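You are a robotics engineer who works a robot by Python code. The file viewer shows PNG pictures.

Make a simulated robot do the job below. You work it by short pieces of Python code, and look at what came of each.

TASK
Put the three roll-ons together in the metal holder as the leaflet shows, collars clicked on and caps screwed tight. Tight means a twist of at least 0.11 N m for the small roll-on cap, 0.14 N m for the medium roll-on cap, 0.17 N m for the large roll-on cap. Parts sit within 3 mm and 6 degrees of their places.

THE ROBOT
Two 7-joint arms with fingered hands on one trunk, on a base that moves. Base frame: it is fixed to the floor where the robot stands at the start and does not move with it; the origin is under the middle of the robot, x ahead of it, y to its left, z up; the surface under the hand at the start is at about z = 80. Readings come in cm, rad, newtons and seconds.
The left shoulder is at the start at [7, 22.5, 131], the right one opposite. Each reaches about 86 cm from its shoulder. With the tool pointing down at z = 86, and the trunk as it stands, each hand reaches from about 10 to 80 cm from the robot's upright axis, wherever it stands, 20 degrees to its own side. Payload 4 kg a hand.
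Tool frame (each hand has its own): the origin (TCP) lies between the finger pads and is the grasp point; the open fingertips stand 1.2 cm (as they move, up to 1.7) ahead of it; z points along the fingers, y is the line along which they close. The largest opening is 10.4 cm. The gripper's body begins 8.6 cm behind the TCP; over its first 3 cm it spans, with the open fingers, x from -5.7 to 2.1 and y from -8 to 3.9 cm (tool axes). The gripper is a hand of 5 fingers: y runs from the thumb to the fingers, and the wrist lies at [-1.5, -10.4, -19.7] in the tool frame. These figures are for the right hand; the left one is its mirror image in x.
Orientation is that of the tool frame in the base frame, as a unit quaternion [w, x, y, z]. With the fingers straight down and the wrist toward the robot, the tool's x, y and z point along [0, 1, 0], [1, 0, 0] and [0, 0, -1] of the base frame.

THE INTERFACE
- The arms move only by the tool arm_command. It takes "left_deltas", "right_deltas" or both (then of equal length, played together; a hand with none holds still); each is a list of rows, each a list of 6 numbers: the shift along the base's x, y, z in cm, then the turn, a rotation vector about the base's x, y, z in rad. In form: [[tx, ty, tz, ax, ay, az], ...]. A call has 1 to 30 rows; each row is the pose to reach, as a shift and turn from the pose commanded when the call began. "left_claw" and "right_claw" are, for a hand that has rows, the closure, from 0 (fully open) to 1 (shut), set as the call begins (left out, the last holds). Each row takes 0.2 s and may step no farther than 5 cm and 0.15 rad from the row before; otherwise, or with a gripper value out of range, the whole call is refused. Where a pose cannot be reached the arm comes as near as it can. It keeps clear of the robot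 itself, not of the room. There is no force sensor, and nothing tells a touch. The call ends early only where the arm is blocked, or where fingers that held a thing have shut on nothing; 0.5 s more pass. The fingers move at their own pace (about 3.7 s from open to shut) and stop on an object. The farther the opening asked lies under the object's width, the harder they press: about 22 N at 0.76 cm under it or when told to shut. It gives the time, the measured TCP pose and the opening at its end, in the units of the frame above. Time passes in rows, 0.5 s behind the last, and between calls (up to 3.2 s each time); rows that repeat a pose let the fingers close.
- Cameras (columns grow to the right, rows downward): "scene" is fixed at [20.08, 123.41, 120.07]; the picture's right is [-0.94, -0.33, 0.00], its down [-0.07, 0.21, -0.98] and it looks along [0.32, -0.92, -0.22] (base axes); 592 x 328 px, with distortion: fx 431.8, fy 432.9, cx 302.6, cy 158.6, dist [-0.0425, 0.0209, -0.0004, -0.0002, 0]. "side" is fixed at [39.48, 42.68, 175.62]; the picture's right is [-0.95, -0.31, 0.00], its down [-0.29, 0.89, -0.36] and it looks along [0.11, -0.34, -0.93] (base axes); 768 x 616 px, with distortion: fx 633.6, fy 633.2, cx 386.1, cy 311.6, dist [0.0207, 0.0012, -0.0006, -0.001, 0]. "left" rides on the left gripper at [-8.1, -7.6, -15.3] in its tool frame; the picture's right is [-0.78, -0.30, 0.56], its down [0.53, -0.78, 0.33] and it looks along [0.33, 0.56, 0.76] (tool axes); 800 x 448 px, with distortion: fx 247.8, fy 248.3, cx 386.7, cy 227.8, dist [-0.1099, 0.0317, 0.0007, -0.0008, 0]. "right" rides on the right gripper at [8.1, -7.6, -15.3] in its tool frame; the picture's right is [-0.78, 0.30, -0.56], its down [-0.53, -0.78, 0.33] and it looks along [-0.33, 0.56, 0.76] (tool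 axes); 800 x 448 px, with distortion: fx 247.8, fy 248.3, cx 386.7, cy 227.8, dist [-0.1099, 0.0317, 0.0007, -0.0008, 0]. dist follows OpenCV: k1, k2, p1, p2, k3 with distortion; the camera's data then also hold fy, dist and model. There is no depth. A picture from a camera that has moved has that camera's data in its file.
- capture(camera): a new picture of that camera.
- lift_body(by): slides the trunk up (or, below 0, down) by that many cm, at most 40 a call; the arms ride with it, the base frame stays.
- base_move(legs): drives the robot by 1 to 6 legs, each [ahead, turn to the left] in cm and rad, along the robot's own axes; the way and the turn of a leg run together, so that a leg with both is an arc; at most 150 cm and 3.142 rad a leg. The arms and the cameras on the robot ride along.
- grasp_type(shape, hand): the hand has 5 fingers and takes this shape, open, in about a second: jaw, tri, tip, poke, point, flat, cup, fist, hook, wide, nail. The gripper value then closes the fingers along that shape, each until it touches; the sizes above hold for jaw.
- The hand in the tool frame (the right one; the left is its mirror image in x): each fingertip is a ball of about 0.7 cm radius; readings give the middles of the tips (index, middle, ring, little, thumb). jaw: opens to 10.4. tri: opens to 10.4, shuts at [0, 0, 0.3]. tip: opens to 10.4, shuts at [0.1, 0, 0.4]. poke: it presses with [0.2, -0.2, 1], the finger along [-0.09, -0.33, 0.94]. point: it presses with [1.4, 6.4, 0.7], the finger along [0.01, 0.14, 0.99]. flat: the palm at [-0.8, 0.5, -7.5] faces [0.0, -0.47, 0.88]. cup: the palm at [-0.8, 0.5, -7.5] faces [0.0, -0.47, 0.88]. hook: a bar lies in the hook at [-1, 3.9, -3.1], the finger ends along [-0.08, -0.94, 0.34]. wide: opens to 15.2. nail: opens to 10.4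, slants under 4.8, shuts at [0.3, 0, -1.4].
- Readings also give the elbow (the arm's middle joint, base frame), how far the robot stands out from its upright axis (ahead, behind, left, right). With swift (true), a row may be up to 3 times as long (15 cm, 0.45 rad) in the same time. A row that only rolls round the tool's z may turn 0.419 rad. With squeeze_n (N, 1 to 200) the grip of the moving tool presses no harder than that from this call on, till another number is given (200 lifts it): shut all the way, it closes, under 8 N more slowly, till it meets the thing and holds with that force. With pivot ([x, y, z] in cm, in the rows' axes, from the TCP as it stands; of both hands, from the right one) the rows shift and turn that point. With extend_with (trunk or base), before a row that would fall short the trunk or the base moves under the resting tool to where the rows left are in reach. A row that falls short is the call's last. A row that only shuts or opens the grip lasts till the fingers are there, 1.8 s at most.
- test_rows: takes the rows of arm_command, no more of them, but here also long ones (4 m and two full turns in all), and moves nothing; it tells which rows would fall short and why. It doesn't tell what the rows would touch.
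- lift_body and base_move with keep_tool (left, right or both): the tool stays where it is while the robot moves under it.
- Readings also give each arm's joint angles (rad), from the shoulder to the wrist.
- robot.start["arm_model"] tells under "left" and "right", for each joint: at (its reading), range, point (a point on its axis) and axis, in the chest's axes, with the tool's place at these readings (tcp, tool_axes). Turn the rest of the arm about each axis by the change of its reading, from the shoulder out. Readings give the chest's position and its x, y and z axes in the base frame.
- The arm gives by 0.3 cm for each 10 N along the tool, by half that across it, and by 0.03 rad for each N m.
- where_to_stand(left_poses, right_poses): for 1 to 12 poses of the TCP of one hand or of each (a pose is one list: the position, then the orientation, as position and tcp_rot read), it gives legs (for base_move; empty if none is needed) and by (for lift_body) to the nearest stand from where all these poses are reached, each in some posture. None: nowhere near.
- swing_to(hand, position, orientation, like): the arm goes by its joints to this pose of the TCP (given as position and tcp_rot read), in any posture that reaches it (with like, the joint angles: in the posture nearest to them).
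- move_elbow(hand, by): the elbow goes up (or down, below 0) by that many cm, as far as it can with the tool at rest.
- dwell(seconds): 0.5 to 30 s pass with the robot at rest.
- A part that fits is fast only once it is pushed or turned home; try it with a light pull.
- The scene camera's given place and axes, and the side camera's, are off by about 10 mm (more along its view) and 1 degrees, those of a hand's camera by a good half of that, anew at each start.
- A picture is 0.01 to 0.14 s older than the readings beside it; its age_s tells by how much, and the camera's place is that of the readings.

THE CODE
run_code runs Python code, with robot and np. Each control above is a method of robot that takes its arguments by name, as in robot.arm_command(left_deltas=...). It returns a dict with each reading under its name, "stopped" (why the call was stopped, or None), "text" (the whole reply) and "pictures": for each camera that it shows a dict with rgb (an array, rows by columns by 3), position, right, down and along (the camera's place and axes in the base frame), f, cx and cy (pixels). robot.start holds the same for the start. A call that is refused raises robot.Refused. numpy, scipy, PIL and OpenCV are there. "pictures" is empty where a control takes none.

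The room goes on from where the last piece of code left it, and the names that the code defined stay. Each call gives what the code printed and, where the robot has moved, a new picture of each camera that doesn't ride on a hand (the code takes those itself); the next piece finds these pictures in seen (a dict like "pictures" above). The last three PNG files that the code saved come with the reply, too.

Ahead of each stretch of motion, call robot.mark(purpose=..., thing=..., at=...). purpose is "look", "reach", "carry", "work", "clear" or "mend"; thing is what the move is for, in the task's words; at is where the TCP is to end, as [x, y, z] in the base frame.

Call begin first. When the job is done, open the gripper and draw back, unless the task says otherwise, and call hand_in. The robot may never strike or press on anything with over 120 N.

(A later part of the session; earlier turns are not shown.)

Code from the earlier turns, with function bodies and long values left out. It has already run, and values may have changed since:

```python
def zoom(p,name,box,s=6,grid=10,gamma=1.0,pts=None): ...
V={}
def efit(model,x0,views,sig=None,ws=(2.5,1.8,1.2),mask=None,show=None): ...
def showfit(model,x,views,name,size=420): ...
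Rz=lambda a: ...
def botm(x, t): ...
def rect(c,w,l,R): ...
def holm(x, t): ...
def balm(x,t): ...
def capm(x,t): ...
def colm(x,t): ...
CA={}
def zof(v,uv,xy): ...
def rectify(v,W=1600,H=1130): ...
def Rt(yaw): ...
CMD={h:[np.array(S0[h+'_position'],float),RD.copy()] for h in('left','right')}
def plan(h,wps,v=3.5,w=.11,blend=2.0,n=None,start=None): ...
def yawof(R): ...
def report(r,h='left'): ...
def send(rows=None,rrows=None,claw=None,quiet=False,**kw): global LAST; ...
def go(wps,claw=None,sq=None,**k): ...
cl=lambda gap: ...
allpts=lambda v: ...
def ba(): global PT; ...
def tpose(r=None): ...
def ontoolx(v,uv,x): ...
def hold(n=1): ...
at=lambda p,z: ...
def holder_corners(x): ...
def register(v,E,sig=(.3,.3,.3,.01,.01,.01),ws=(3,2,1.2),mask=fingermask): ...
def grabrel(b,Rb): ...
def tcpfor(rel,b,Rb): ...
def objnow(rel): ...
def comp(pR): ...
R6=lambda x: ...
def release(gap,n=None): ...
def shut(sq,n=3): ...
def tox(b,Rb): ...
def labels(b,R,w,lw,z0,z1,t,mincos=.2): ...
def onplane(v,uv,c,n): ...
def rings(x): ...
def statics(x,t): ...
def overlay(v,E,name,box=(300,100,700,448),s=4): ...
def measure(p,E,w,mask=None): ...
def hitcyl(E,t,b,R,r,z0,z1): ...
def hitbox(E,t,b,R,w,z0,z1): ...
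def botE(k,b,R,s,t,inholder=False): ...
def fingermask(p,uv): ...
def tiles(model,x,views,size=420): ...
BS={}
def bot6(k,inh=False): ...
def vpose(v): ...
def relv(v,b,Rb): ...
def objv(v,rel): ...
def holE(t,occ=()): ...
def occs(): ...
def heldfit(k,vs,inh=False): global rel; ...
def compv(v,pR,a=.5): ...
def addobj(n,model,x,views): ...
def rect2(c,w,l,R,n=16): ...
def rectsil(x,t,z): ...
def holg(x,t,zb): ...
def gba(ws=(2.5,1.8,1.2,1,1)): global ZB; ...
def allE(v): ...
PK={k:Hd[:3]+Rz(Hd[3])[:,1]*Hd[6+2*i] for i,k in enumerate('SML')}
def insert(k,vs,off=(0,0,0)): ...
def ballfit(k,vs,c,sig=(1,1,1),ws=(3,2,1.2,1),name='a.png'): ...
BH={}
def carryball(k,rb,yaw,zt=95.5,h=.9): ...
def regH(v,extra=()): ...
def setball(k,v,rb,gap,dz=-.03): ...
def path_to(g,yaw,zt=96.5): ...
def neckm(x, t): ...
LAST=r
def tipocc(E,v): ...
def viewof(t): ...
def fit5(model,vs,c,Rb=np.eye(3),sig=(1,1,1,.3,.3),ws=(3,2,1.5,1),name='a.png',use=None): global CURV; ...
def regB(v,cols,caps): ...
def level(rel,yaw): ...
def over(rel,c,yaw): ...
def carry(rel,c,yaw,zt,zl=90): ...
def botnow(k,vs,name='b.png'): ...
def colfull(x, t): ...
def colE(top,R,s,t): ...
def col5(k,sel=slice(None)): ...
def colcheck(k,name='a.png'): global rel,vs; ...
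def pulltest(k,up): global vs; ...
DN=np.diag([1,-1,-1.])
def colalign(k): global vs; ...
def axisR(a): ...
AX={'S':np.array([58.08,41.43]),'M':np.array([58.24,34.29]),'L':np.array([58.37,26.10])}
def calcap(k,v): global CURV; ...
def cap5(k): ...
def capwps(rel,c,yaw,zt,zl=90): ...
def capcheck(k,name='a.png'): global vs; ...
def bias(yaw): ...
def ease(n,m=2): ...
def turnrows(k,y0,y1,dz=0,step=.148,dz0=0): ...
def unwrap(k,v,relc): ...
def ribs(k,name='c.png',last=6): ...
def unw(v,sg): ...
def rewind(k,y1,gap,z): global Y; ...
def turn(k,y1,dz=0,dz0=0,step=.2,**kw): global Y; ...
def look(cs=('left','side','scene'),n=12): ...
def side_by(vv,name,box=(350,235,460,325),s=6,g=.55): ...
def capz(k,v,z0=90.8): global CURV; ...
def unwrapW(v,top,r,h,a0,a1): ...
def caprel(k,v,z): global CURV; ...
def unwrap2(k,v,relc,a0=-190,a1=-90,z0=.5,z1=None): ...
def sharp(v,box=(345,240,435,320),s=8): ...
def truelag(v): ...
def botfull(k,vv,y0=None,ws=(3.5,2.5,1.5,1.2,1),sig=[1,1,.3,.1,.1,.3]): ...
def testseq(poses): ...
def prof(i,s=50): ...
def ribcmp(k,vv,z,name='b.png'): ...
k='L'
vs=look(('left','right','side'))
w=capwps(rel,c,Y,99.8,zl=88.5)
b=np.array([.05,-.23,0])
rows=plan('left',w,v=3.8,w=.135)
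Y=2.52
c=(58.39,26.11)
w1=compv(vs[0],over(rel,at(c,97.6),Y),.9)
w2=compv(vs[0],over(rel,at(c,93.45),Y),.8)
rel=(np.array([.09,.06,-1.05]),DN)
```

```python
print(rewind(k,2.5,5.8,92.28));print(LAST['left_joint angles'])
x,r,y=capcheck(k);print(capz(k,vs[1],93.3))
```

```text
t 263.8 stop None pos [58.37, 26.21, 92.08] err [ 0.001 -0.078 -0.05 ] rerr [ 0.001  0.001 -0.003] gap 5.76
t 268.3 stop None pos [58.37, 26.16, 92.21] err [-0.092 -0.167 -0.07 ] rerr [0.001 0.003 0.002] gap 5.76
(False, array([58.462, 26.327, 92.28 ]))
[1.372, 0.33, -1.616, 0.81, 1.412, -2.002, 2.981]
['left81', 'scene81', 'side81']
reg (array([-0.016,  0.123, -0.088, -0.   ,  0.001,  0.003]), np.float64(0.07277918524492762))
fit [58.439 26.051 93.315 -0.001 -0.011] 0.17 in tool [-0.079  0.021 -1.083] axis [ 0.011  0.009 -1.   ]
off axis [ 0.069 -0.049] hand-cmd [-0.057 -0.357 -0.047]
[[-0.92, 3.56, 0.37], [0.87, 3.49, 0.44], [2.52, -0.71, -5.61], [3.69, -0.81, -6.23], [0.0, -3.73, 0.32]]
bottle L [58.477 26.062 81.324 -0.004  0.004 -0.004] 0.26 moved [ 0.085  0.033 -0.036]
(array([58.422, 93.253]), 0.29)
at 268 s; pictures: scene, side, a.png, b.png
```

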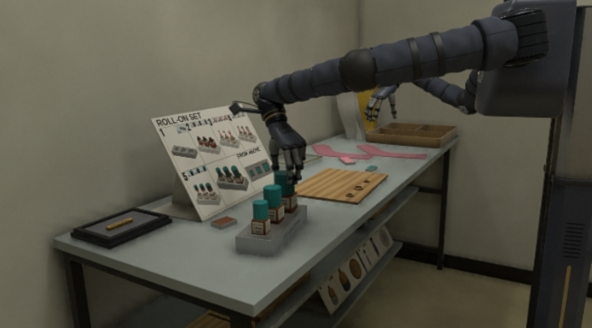

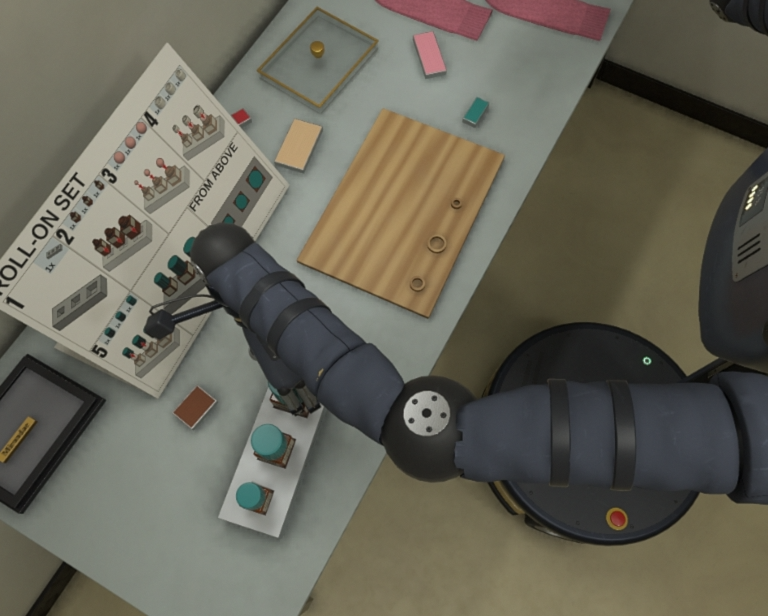

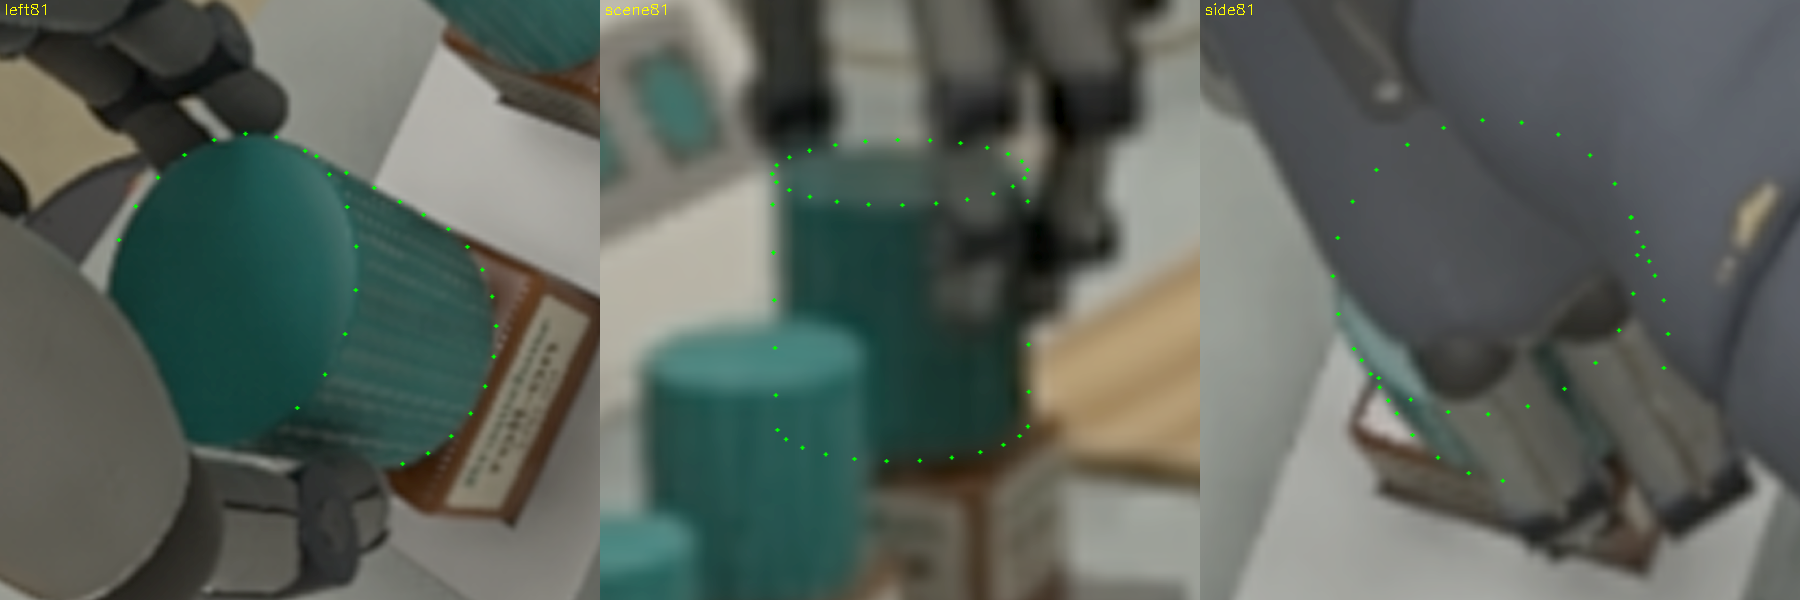

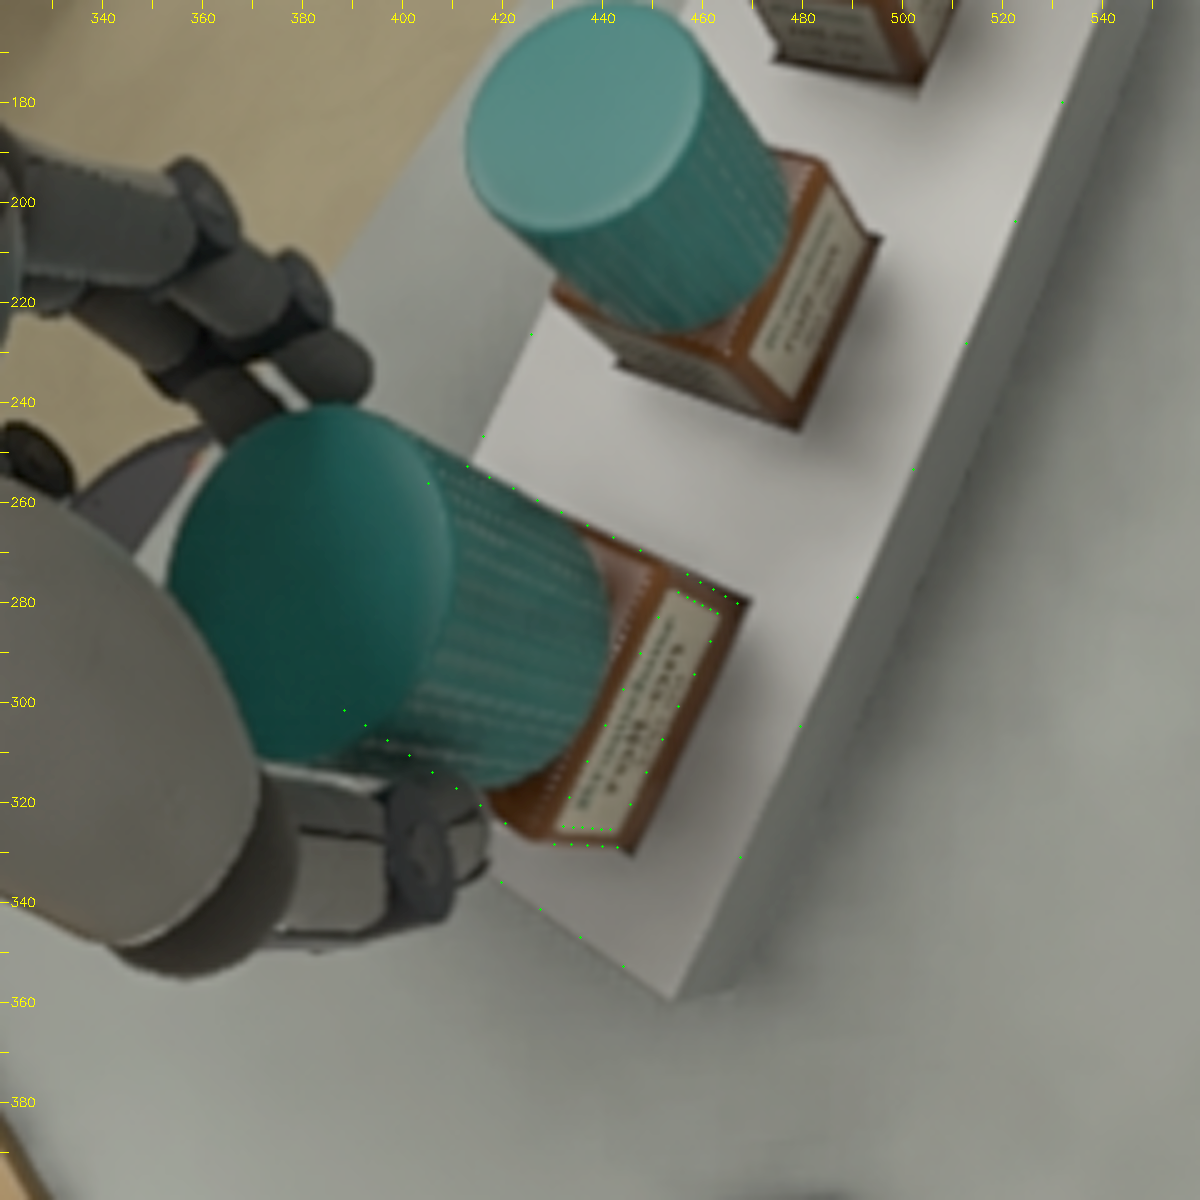

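```python
shut(18,0);vA=look(('left',))[0];regH(vA)
rel=(np.array([-.05,.07,-1.05]),DN)
turn(k,-1.75,dz=-.2,dz0=-.06,step=.22)
x,r,y=capcheck(k);print(capz(k,vs[1],93.05),truelag(vs[0]),LAST['left_joint angles'])
side_by([vA,vs[0]],'c.png',(335,215,455,335),7)
```

```text
t 269.8 stop None pos [58.39, 26.18, 92.23] err [-0.072 -0.147 -0.05 ] rerr [-0.004  0.003 -0.002] gap 4.2
[[-0.88, 2.7, 0.37], [0.84, 2.84, 0.41], [2.46, -0.66, -6.12], [3.58, -0.64, -6.63], [0.08, -3.04, 0.33]]
['left82']
t 274.6 stop None pos [58.48, 26.18, 92.08] err [ 0.038 -0.     0.06 ] rerr [-0.004  0.     0.005] gap 4.13
['left83', 'scene83', 'side83']
reg (array([-0.145,  0.024,  0.054,  0.002, -0.   ,  0.002]), np.float64(0.09931984585155074))
fit [58.305 26.075 93.14   0.005 -0.001] 0.26 in tool [-0.193  0.043 -1.078] axis [ 0.003  0.01  -1.   ]
off axis [-0.065 -0.025] hand-cmd [ 0.063 -0.102  0.042]
[[-0.88, 2.7, 0.37], [0.93, 2.71, 0.41], [2.49, -0.38, -6.54], [3.72, -0.49, -7.11], [-0.24, -3.11, 0.3]]
bottle L [58.34  26.096 81.324 -0.004  0.004 -0.011] 0.15 moved [-0.052  0.067 -0.043]
(array([58.29, 93.06]), 0.23) [-5.2 -2.1  3.9] [1.377, 0.726, -1.665, 1.009, 2.241, -1.29, -1.644]
at 275 s; pictures: scene, side, a.png, b.png, c.png
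```

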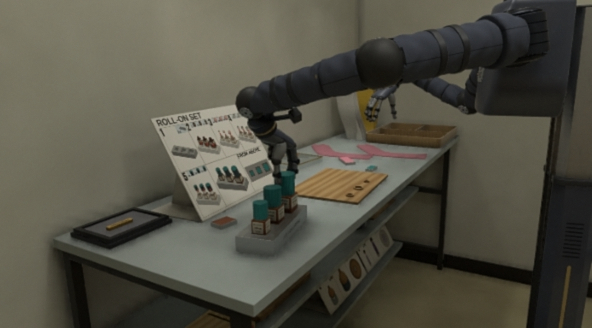

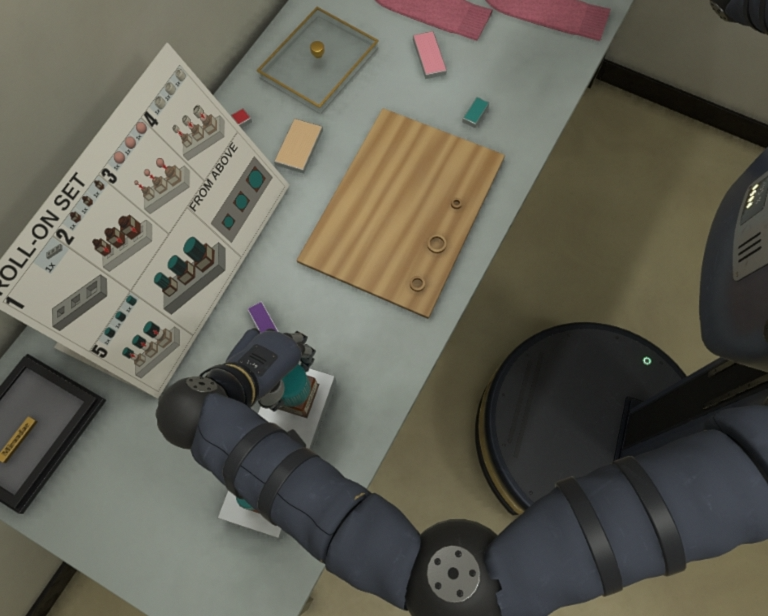

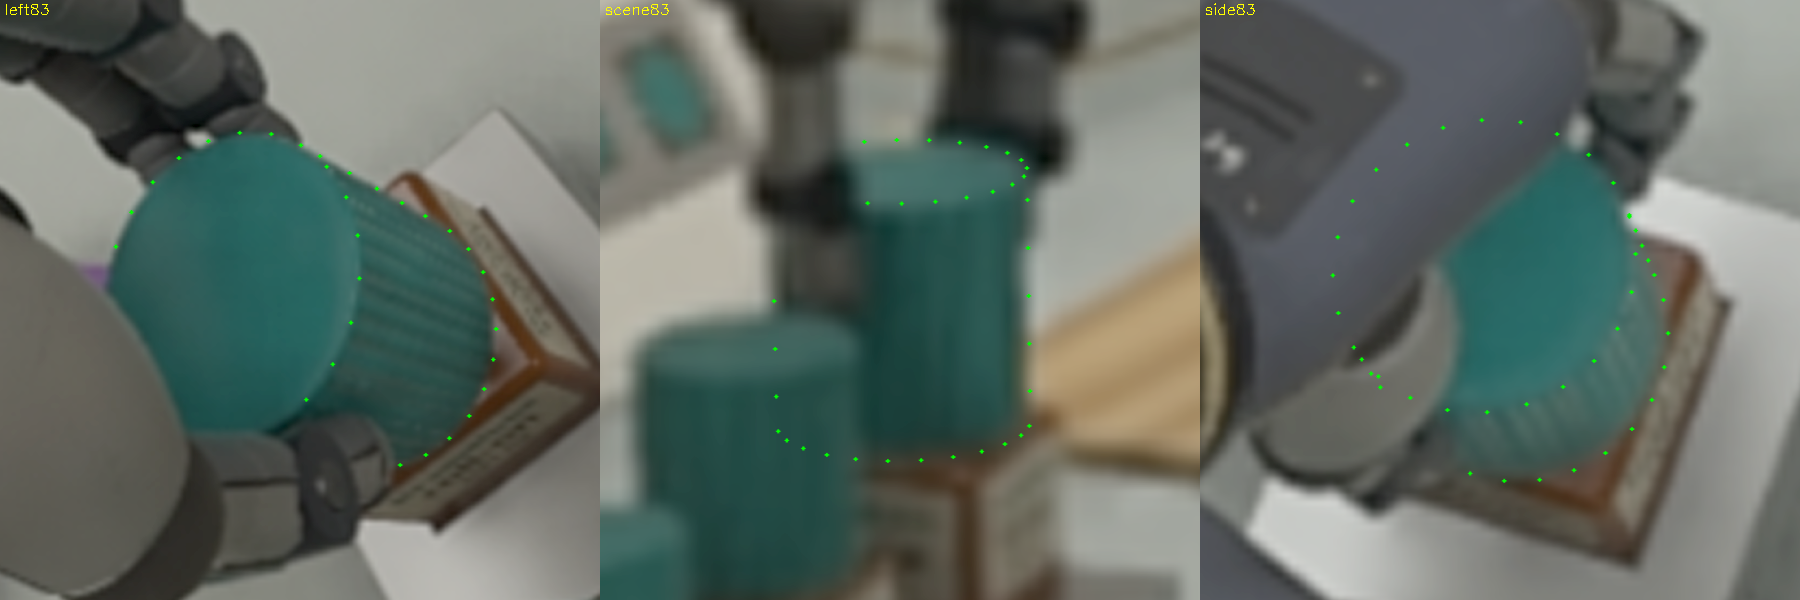

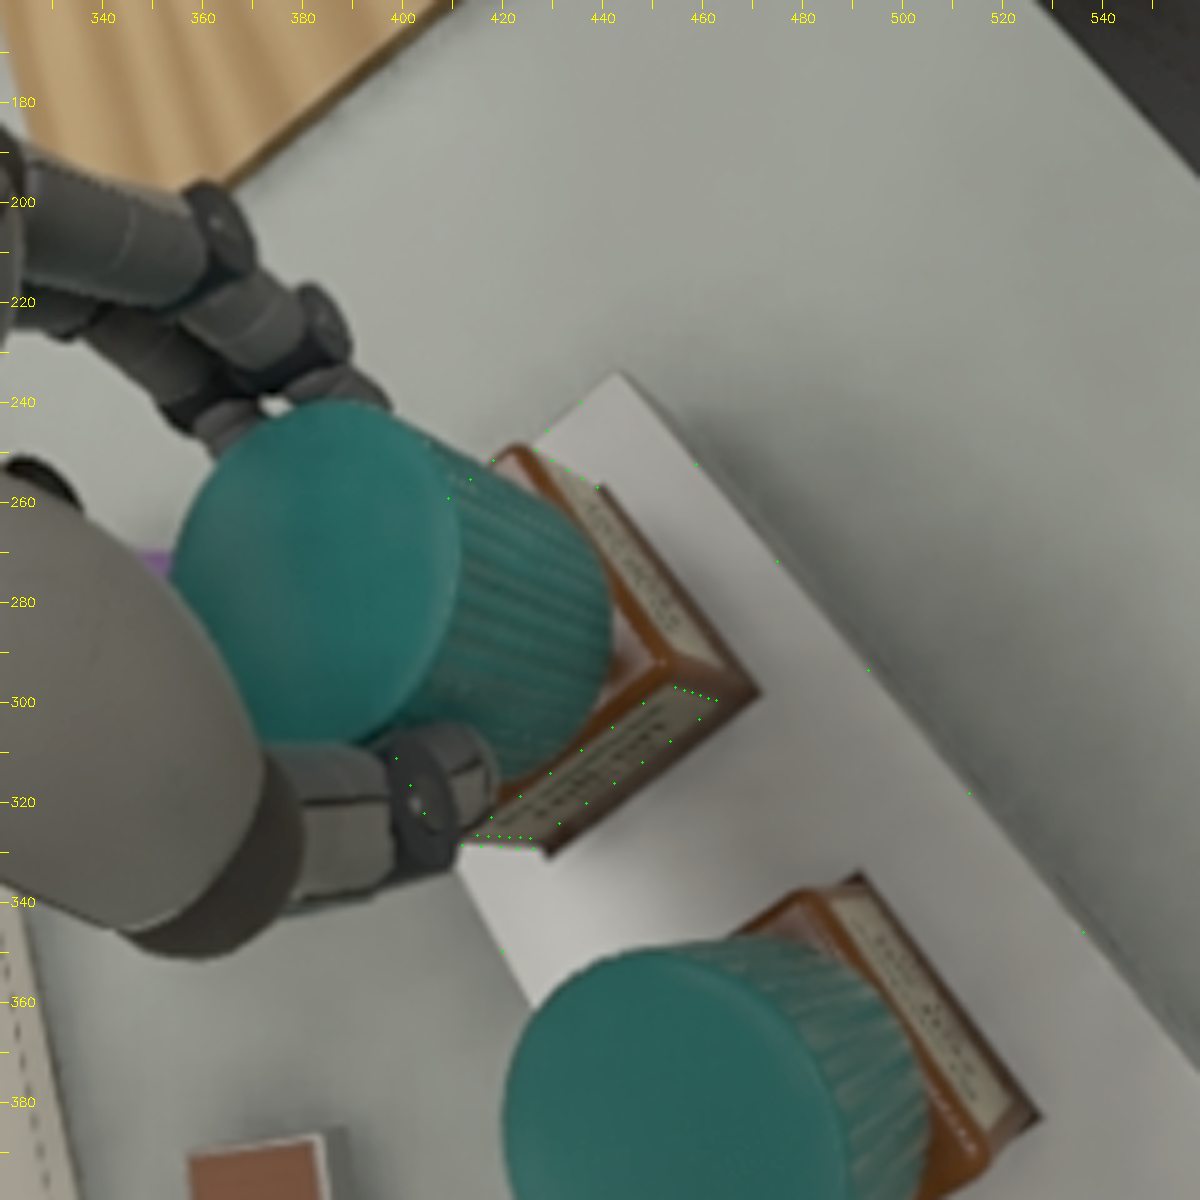

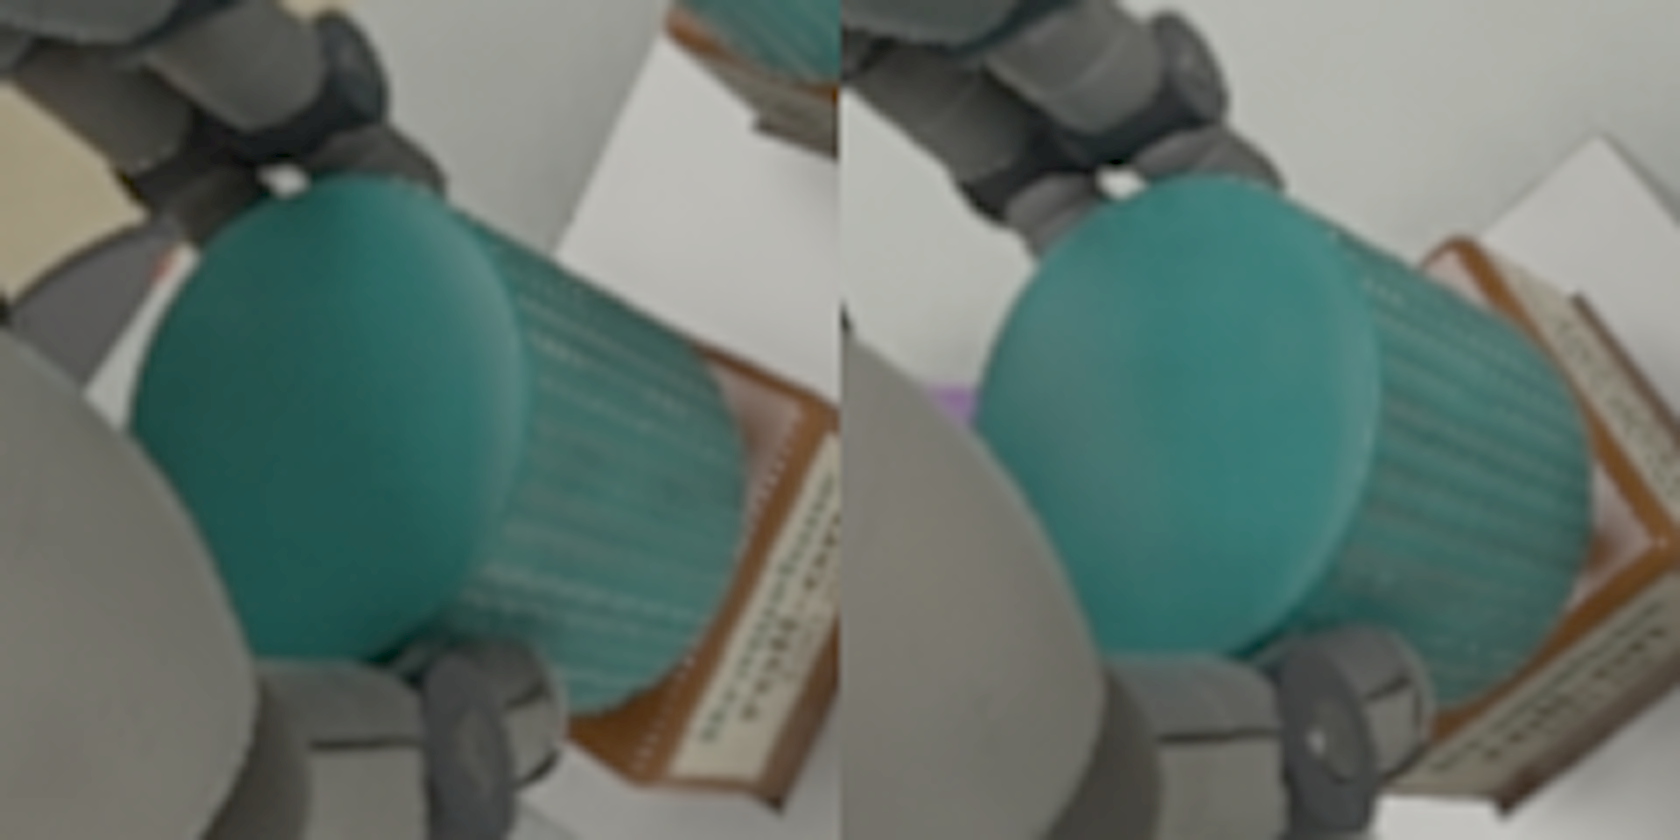

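```python
turn(k,-2.17,dz=-.01,step=.11)
x,r,y=capcheck(k);print(capz(k,vs[1],93.05),truelag(vs[0]),LAST['left_joint angles'])
side_by([vA,'left83',vs[0]],'c.png',(335,215,455,335),5)
ribcmp(k,['left83',vs[0]],93.05)
```

```text
t 276.2 stop None pos [58.48, 26.19, 92.07] err [0.026 0.008 0.06 ] rerr [-0.004 -0.001  0.019] gap 4.09
['left84', 'scene84', 'side84']
reg (array([-0.223,  0.101, -0.033, -0.001, -0.001,  0.001]), np.float64(0.0980021855001057))
fit [58.354 26.065 93.142  0.008  0.004] 0.19 in tool [-0.181  0.08  -1.047] axis [ 0.012  0.009 -1.   ]
off axis [-0.016 -0.035] hand-cmd [ 0.098 -0.156  0.085]
[[-0.99, 2.79, 0.38], [0.93, 2.71, 0.41], [2.49, -0.38, -6.54], [3.72, -0.49, -7.11], [-0.5, -2.97, 0.28]]
bottle L [58.327 26.076 81.324 -0.004  0.004 -0.012] 0.14 moved [-0.065  0.047 -0.044]
(array([58.336, 93.044]), 0.24) [-6.2 -1.1 20.5] [1.374, 0.553, -1.646, 0.75, 2.183, -1.593, -2.019]
left83 [-0.164  0.081 -1.   ] [58.328 26.032 93.062  0.001  0.   ] 0.29 [-5.2 -2.1  3.9]
left84 [-0.156  0.128 -0.965] [58.35  26.01  93.06   0.003  0.001] 0.26 [-6.2 -1.1 20.5]
at 276 s; pictures: scene, side, a.png, c.png, b.png
```

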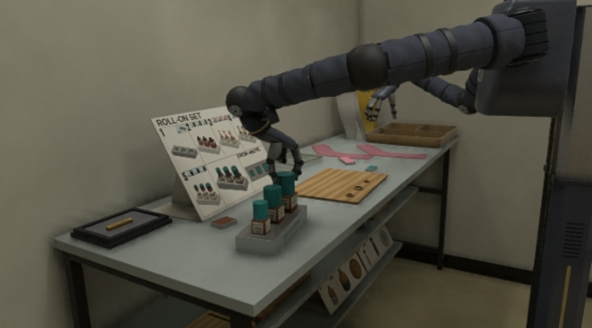

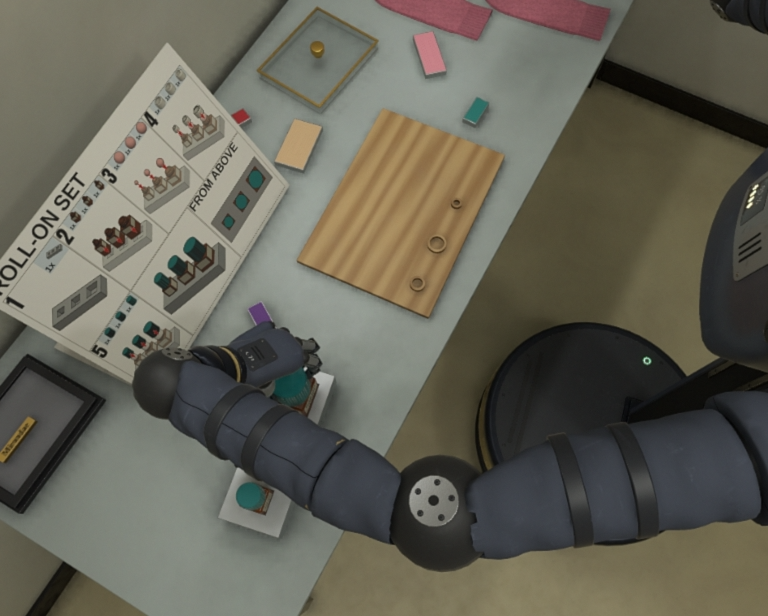

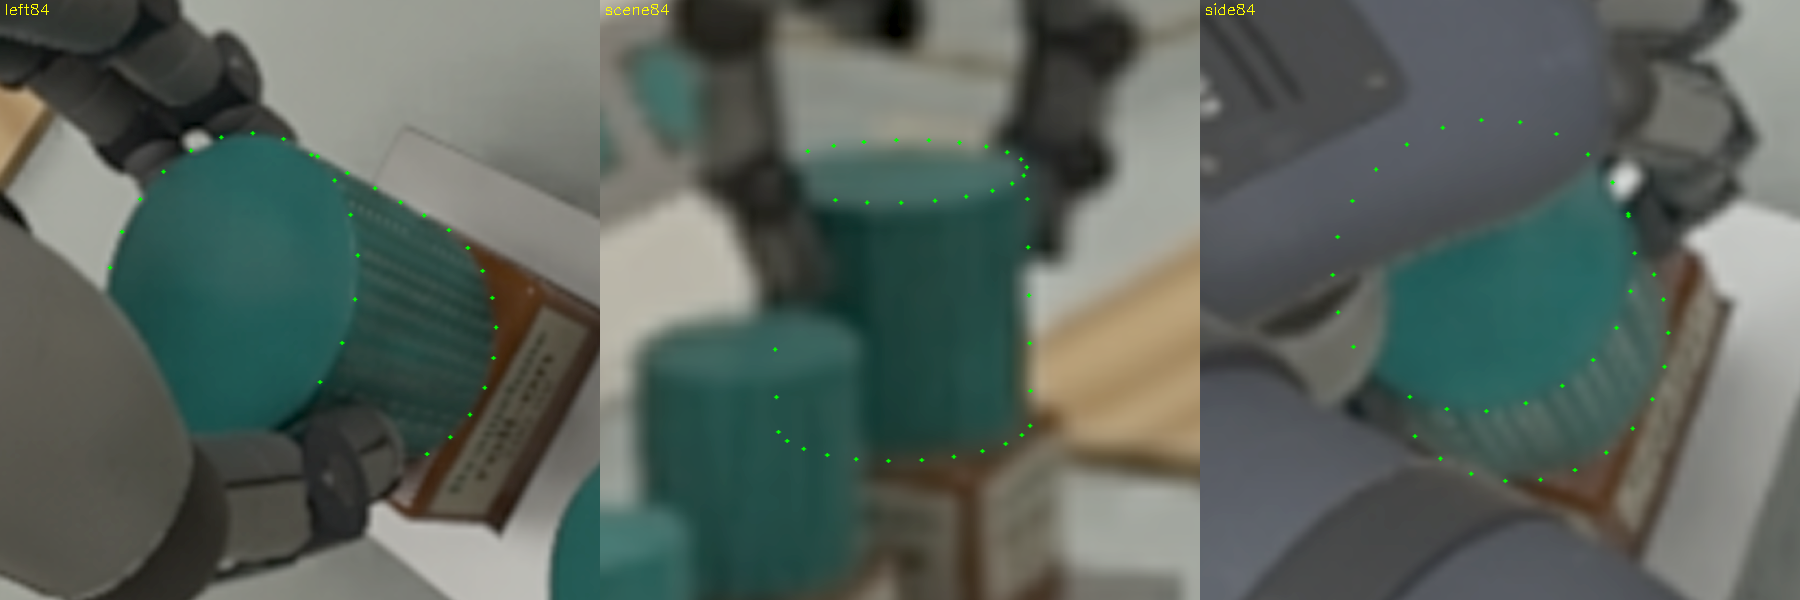

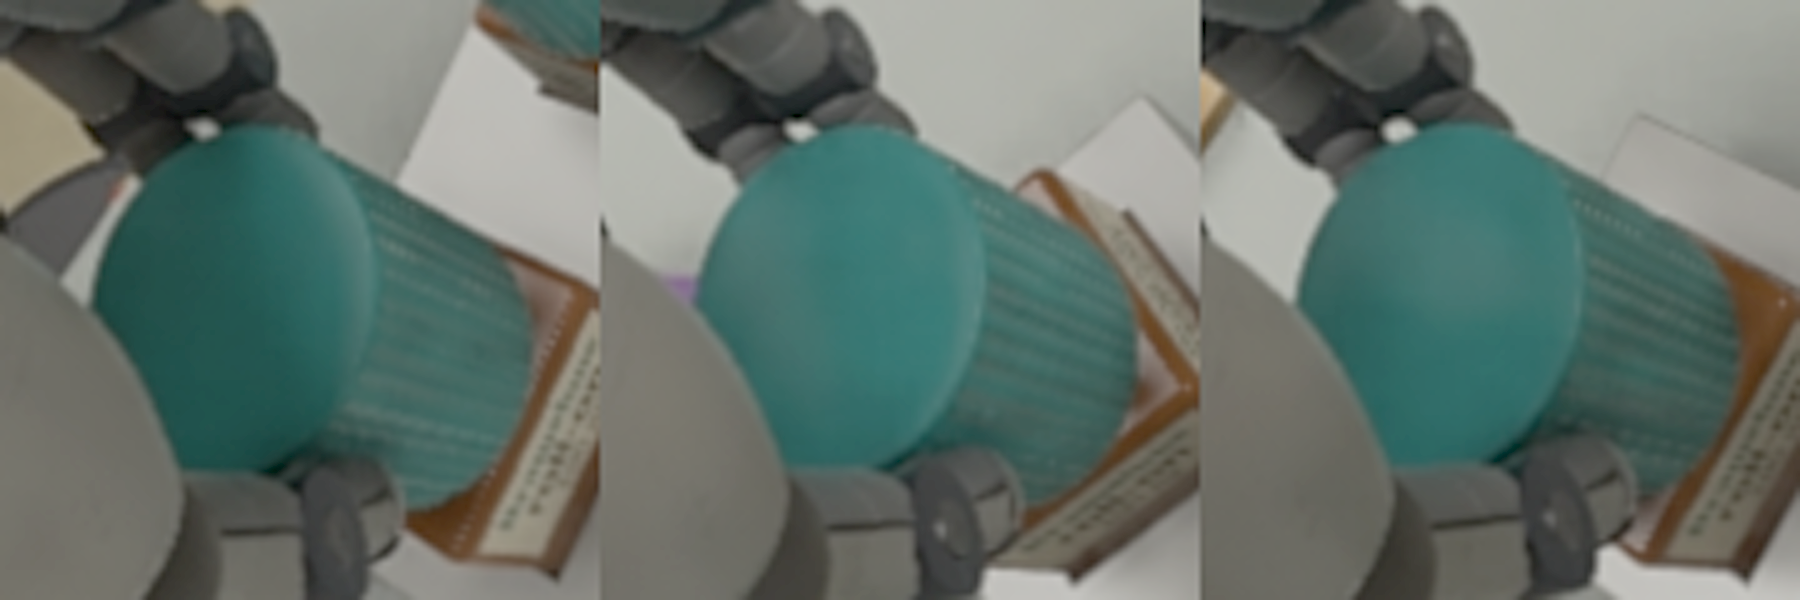

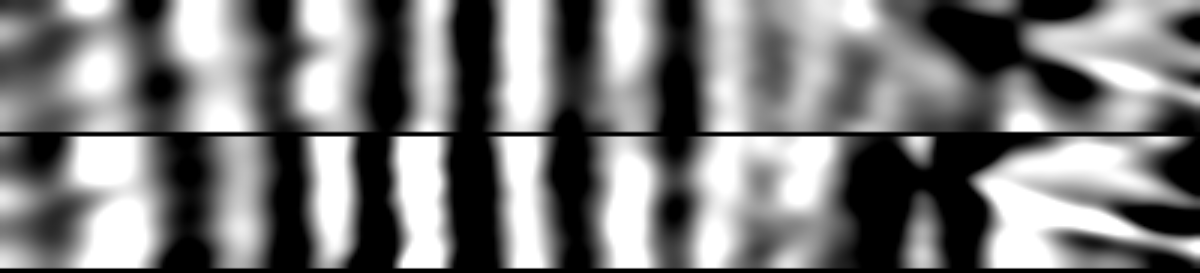

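```python
END=np.array([44.,22.,103.])
robot.mark(purpose='clear',thing='large roll-on cap',at=END.tolist())
release(6.4)
x,r,y=capcheck(k);print(truelag(vs[0]),truelag('left84'),capz(k,vs[1],93.05))
y0=np.array(BH[k]);y0[5]=-.01;y=botfull(k,vs[:2],y0,sig=[1,1,.1,.02,.02,.3])
```

```text
t 277.7 stop None pos [58.49, 26.21, 92.04] err [0.036 0.028 0.03 ] rerr [-0.002  0.001  0.003] gap 6.42
['left85', 'scene85', 'side85']
reg (array([-0.101,  0.03 , -0.011, -0.   , -0.   ,  0.002]), np.float64(0.09627391415780875))
fit [58.341 26.003 93.12   0.011 -0.005] 0.3 in tool [-0.183  0.091 -1.099] axis [ 0.006  0.015 -1.   ]
off axis [-0.029 -0.097] hand-cmd [ 0.091 -0.212  0.011]
[[-0.91, 3.99, 0.42], [0.91, 3.95, 0.41], [2.49, -0.85, -5.65], [3.64, -0.78, -6.27], [-0.01, -4.16, 0.3]]
bottle L [58.308 26.019 81.324 -0.004  0.004 -0.021] 0.25 moved [-0.084 -0.01  -0.053]
[-4.9 -1.7  2. ] [-6.2 -1.1 20.5] (array([58.308, 93.032]), 0.17)
bottle L [58.279 26.095 81.464  0.001  0.01  -0.02 ] 0.15 yaw deg -2.3
at 278 s; pictures: scene, side, a.png, b.png
```

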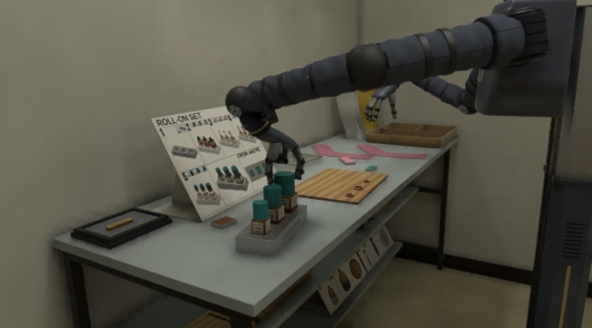

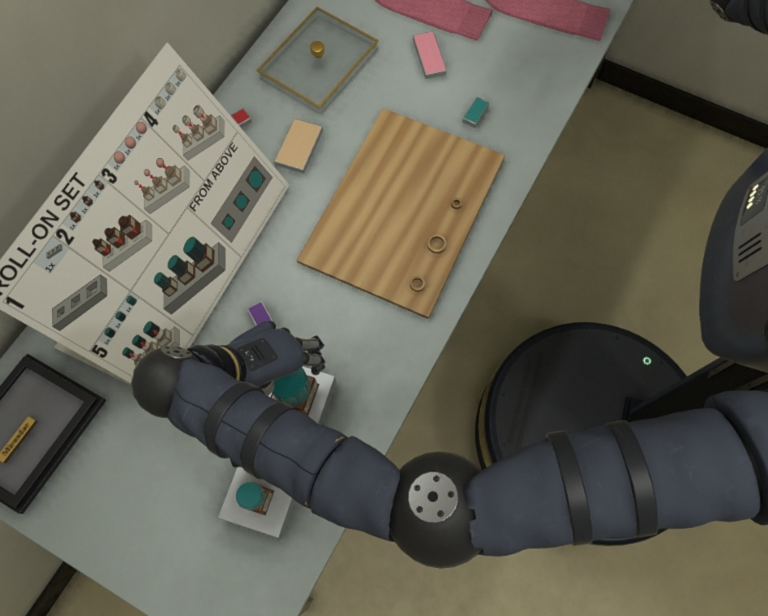

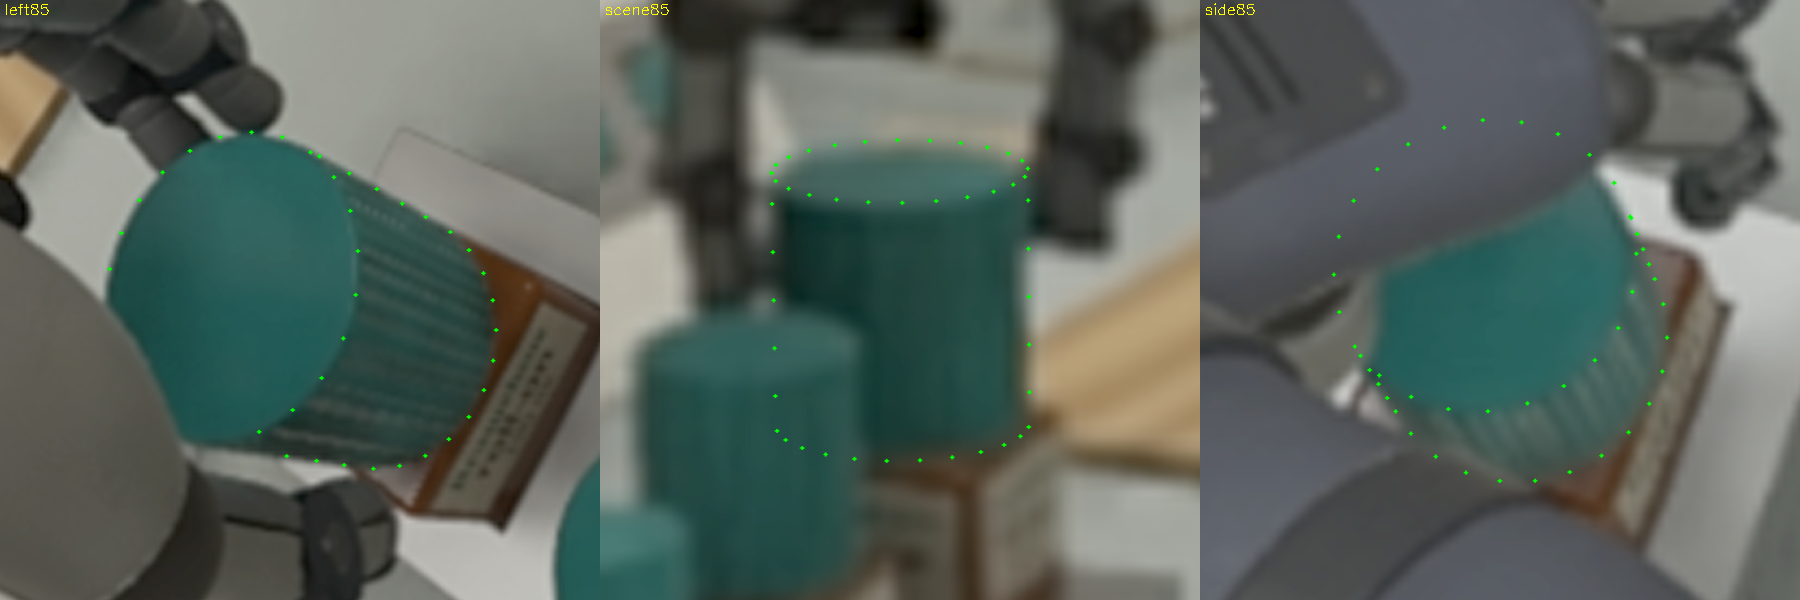

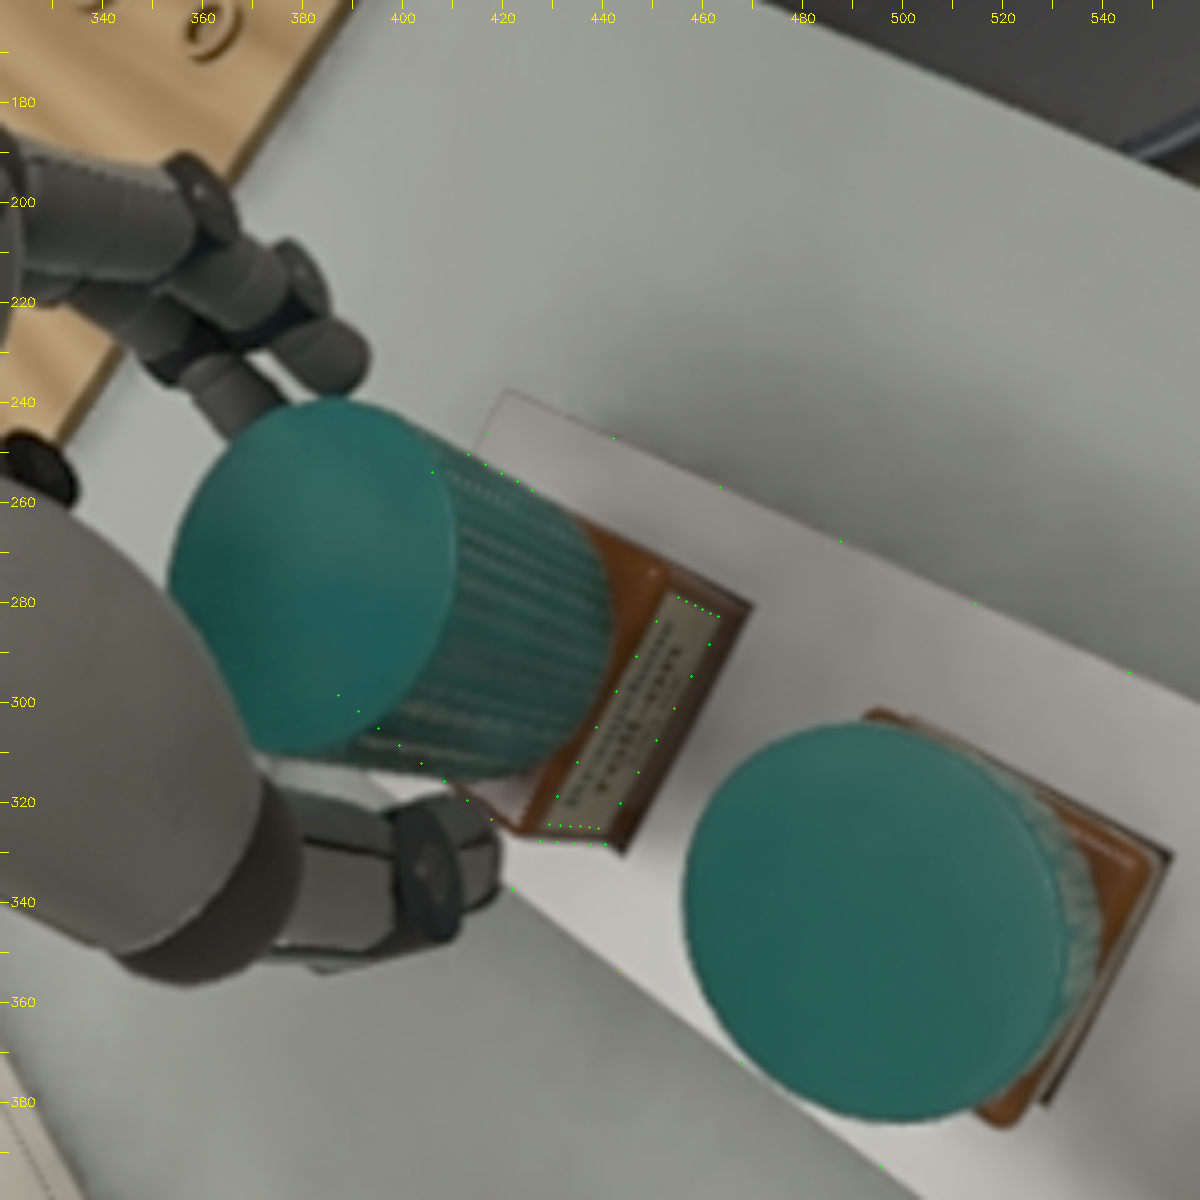

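```python
p=CMD['left'][0];y0_=yawof(CMD['left'][1])
go([(at(p,95.5),y0_,1.8),(at(p+[-1,0,0],99),y0_+.2,2.5),(END,-.5)],v=3.5,w=.13,claw=0)
vs=look(('left','scene','side'),n=16);print(regH(vs[0]),LAST['left_finger_gap'])
FIN={}
for kk,zt in(('S',90.5),('M',91.84),('L',93.04)):
    y0=np.array(BH[kk]);y0[5]=-.015;y=botfull(kk,vs,y0,ws=(2,1.5,1.2,1),sig=[1,1,.1,.01,.01,.3])
    CURV=vs;x,e=efit(cap5(kk),[*PK[kk][:2],zt,0,0],vs,sig=[1,1,1,.1,.1],ws=(2,1.5,1),mask=fingermask)
    FIN[kk]=(y,x);print('  bottle off pocket',(y[:2]-np.array(PK[kk][:2])).round(2),'dz',(y[2]-BH[kk][2]).round(2),'cap',x,e,'cap off pocket',(x[:2]-np.array(PK[kk][:2])).round(2),'cap rim over shoulder',(x[2]-CA[kk][2]-y[2]-BS[kk][1]).round(2))
zoom(V[vs[0]],'a.png',(150,30,520,300),4,gamma=.7,grid=0);zoom(V[vs[1]],'b.png',(225,160,325,262),10,gamma=.6,grid=0);zoom(V[vs[2]],'c.png',(110,140,360,550),3,gamma=.7,grid=0)
```

```text
t 281.5 stop None pos [43.94, 21.91, 102.97] err [-0.06 -0.09 -0.03] rerr [-0.001 -0.005  0.002] gap 10.31
['left86', 'scene86', 'side86']
(array([-0.102, -0.021,  0.005,  0.001, -0.001,  0.   ]), np.float64(0.08775141781868971)) 10.31
bottle S [58.13  41.262 81.309 -0.009  0.    -0.001] 0.16 yaw deg -1.2
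  bottle off pocket [ 0.02 -0.2 ] dz -0.0 cap [58.147 41.493 90.499 -0.006  0.043] 0.25 cap off pocket [0.04 0.04] cap rim over shoulder 0.05
bottle M [58.244 34.215 81.445 -0.001 -0.004 -0.017] 0.14 yaw deg -2.1
  bottle off pocket [-0.01 -0.07] dz 0.01 cap [58.279 34.223 91.839 -0.018  0.025] 0.24 cap off pocket [ 0.03 -0.07] cap rim over shoulder 0.04
bottle L [58.385 26.085 81.404  0.003  0.003 -0.002] 0.14 yaw deg -1.2
  bottle off pocket [-0.02  0.02] dz 0.08 cap [58.443 26.033 93.045  0.016  0.019] 0.31 cap off pocket [ 0.04 -0.04] cap rim over shoulder 0.06
at 281 s; pictures: scene, side, a.png, b.png, c.png
```

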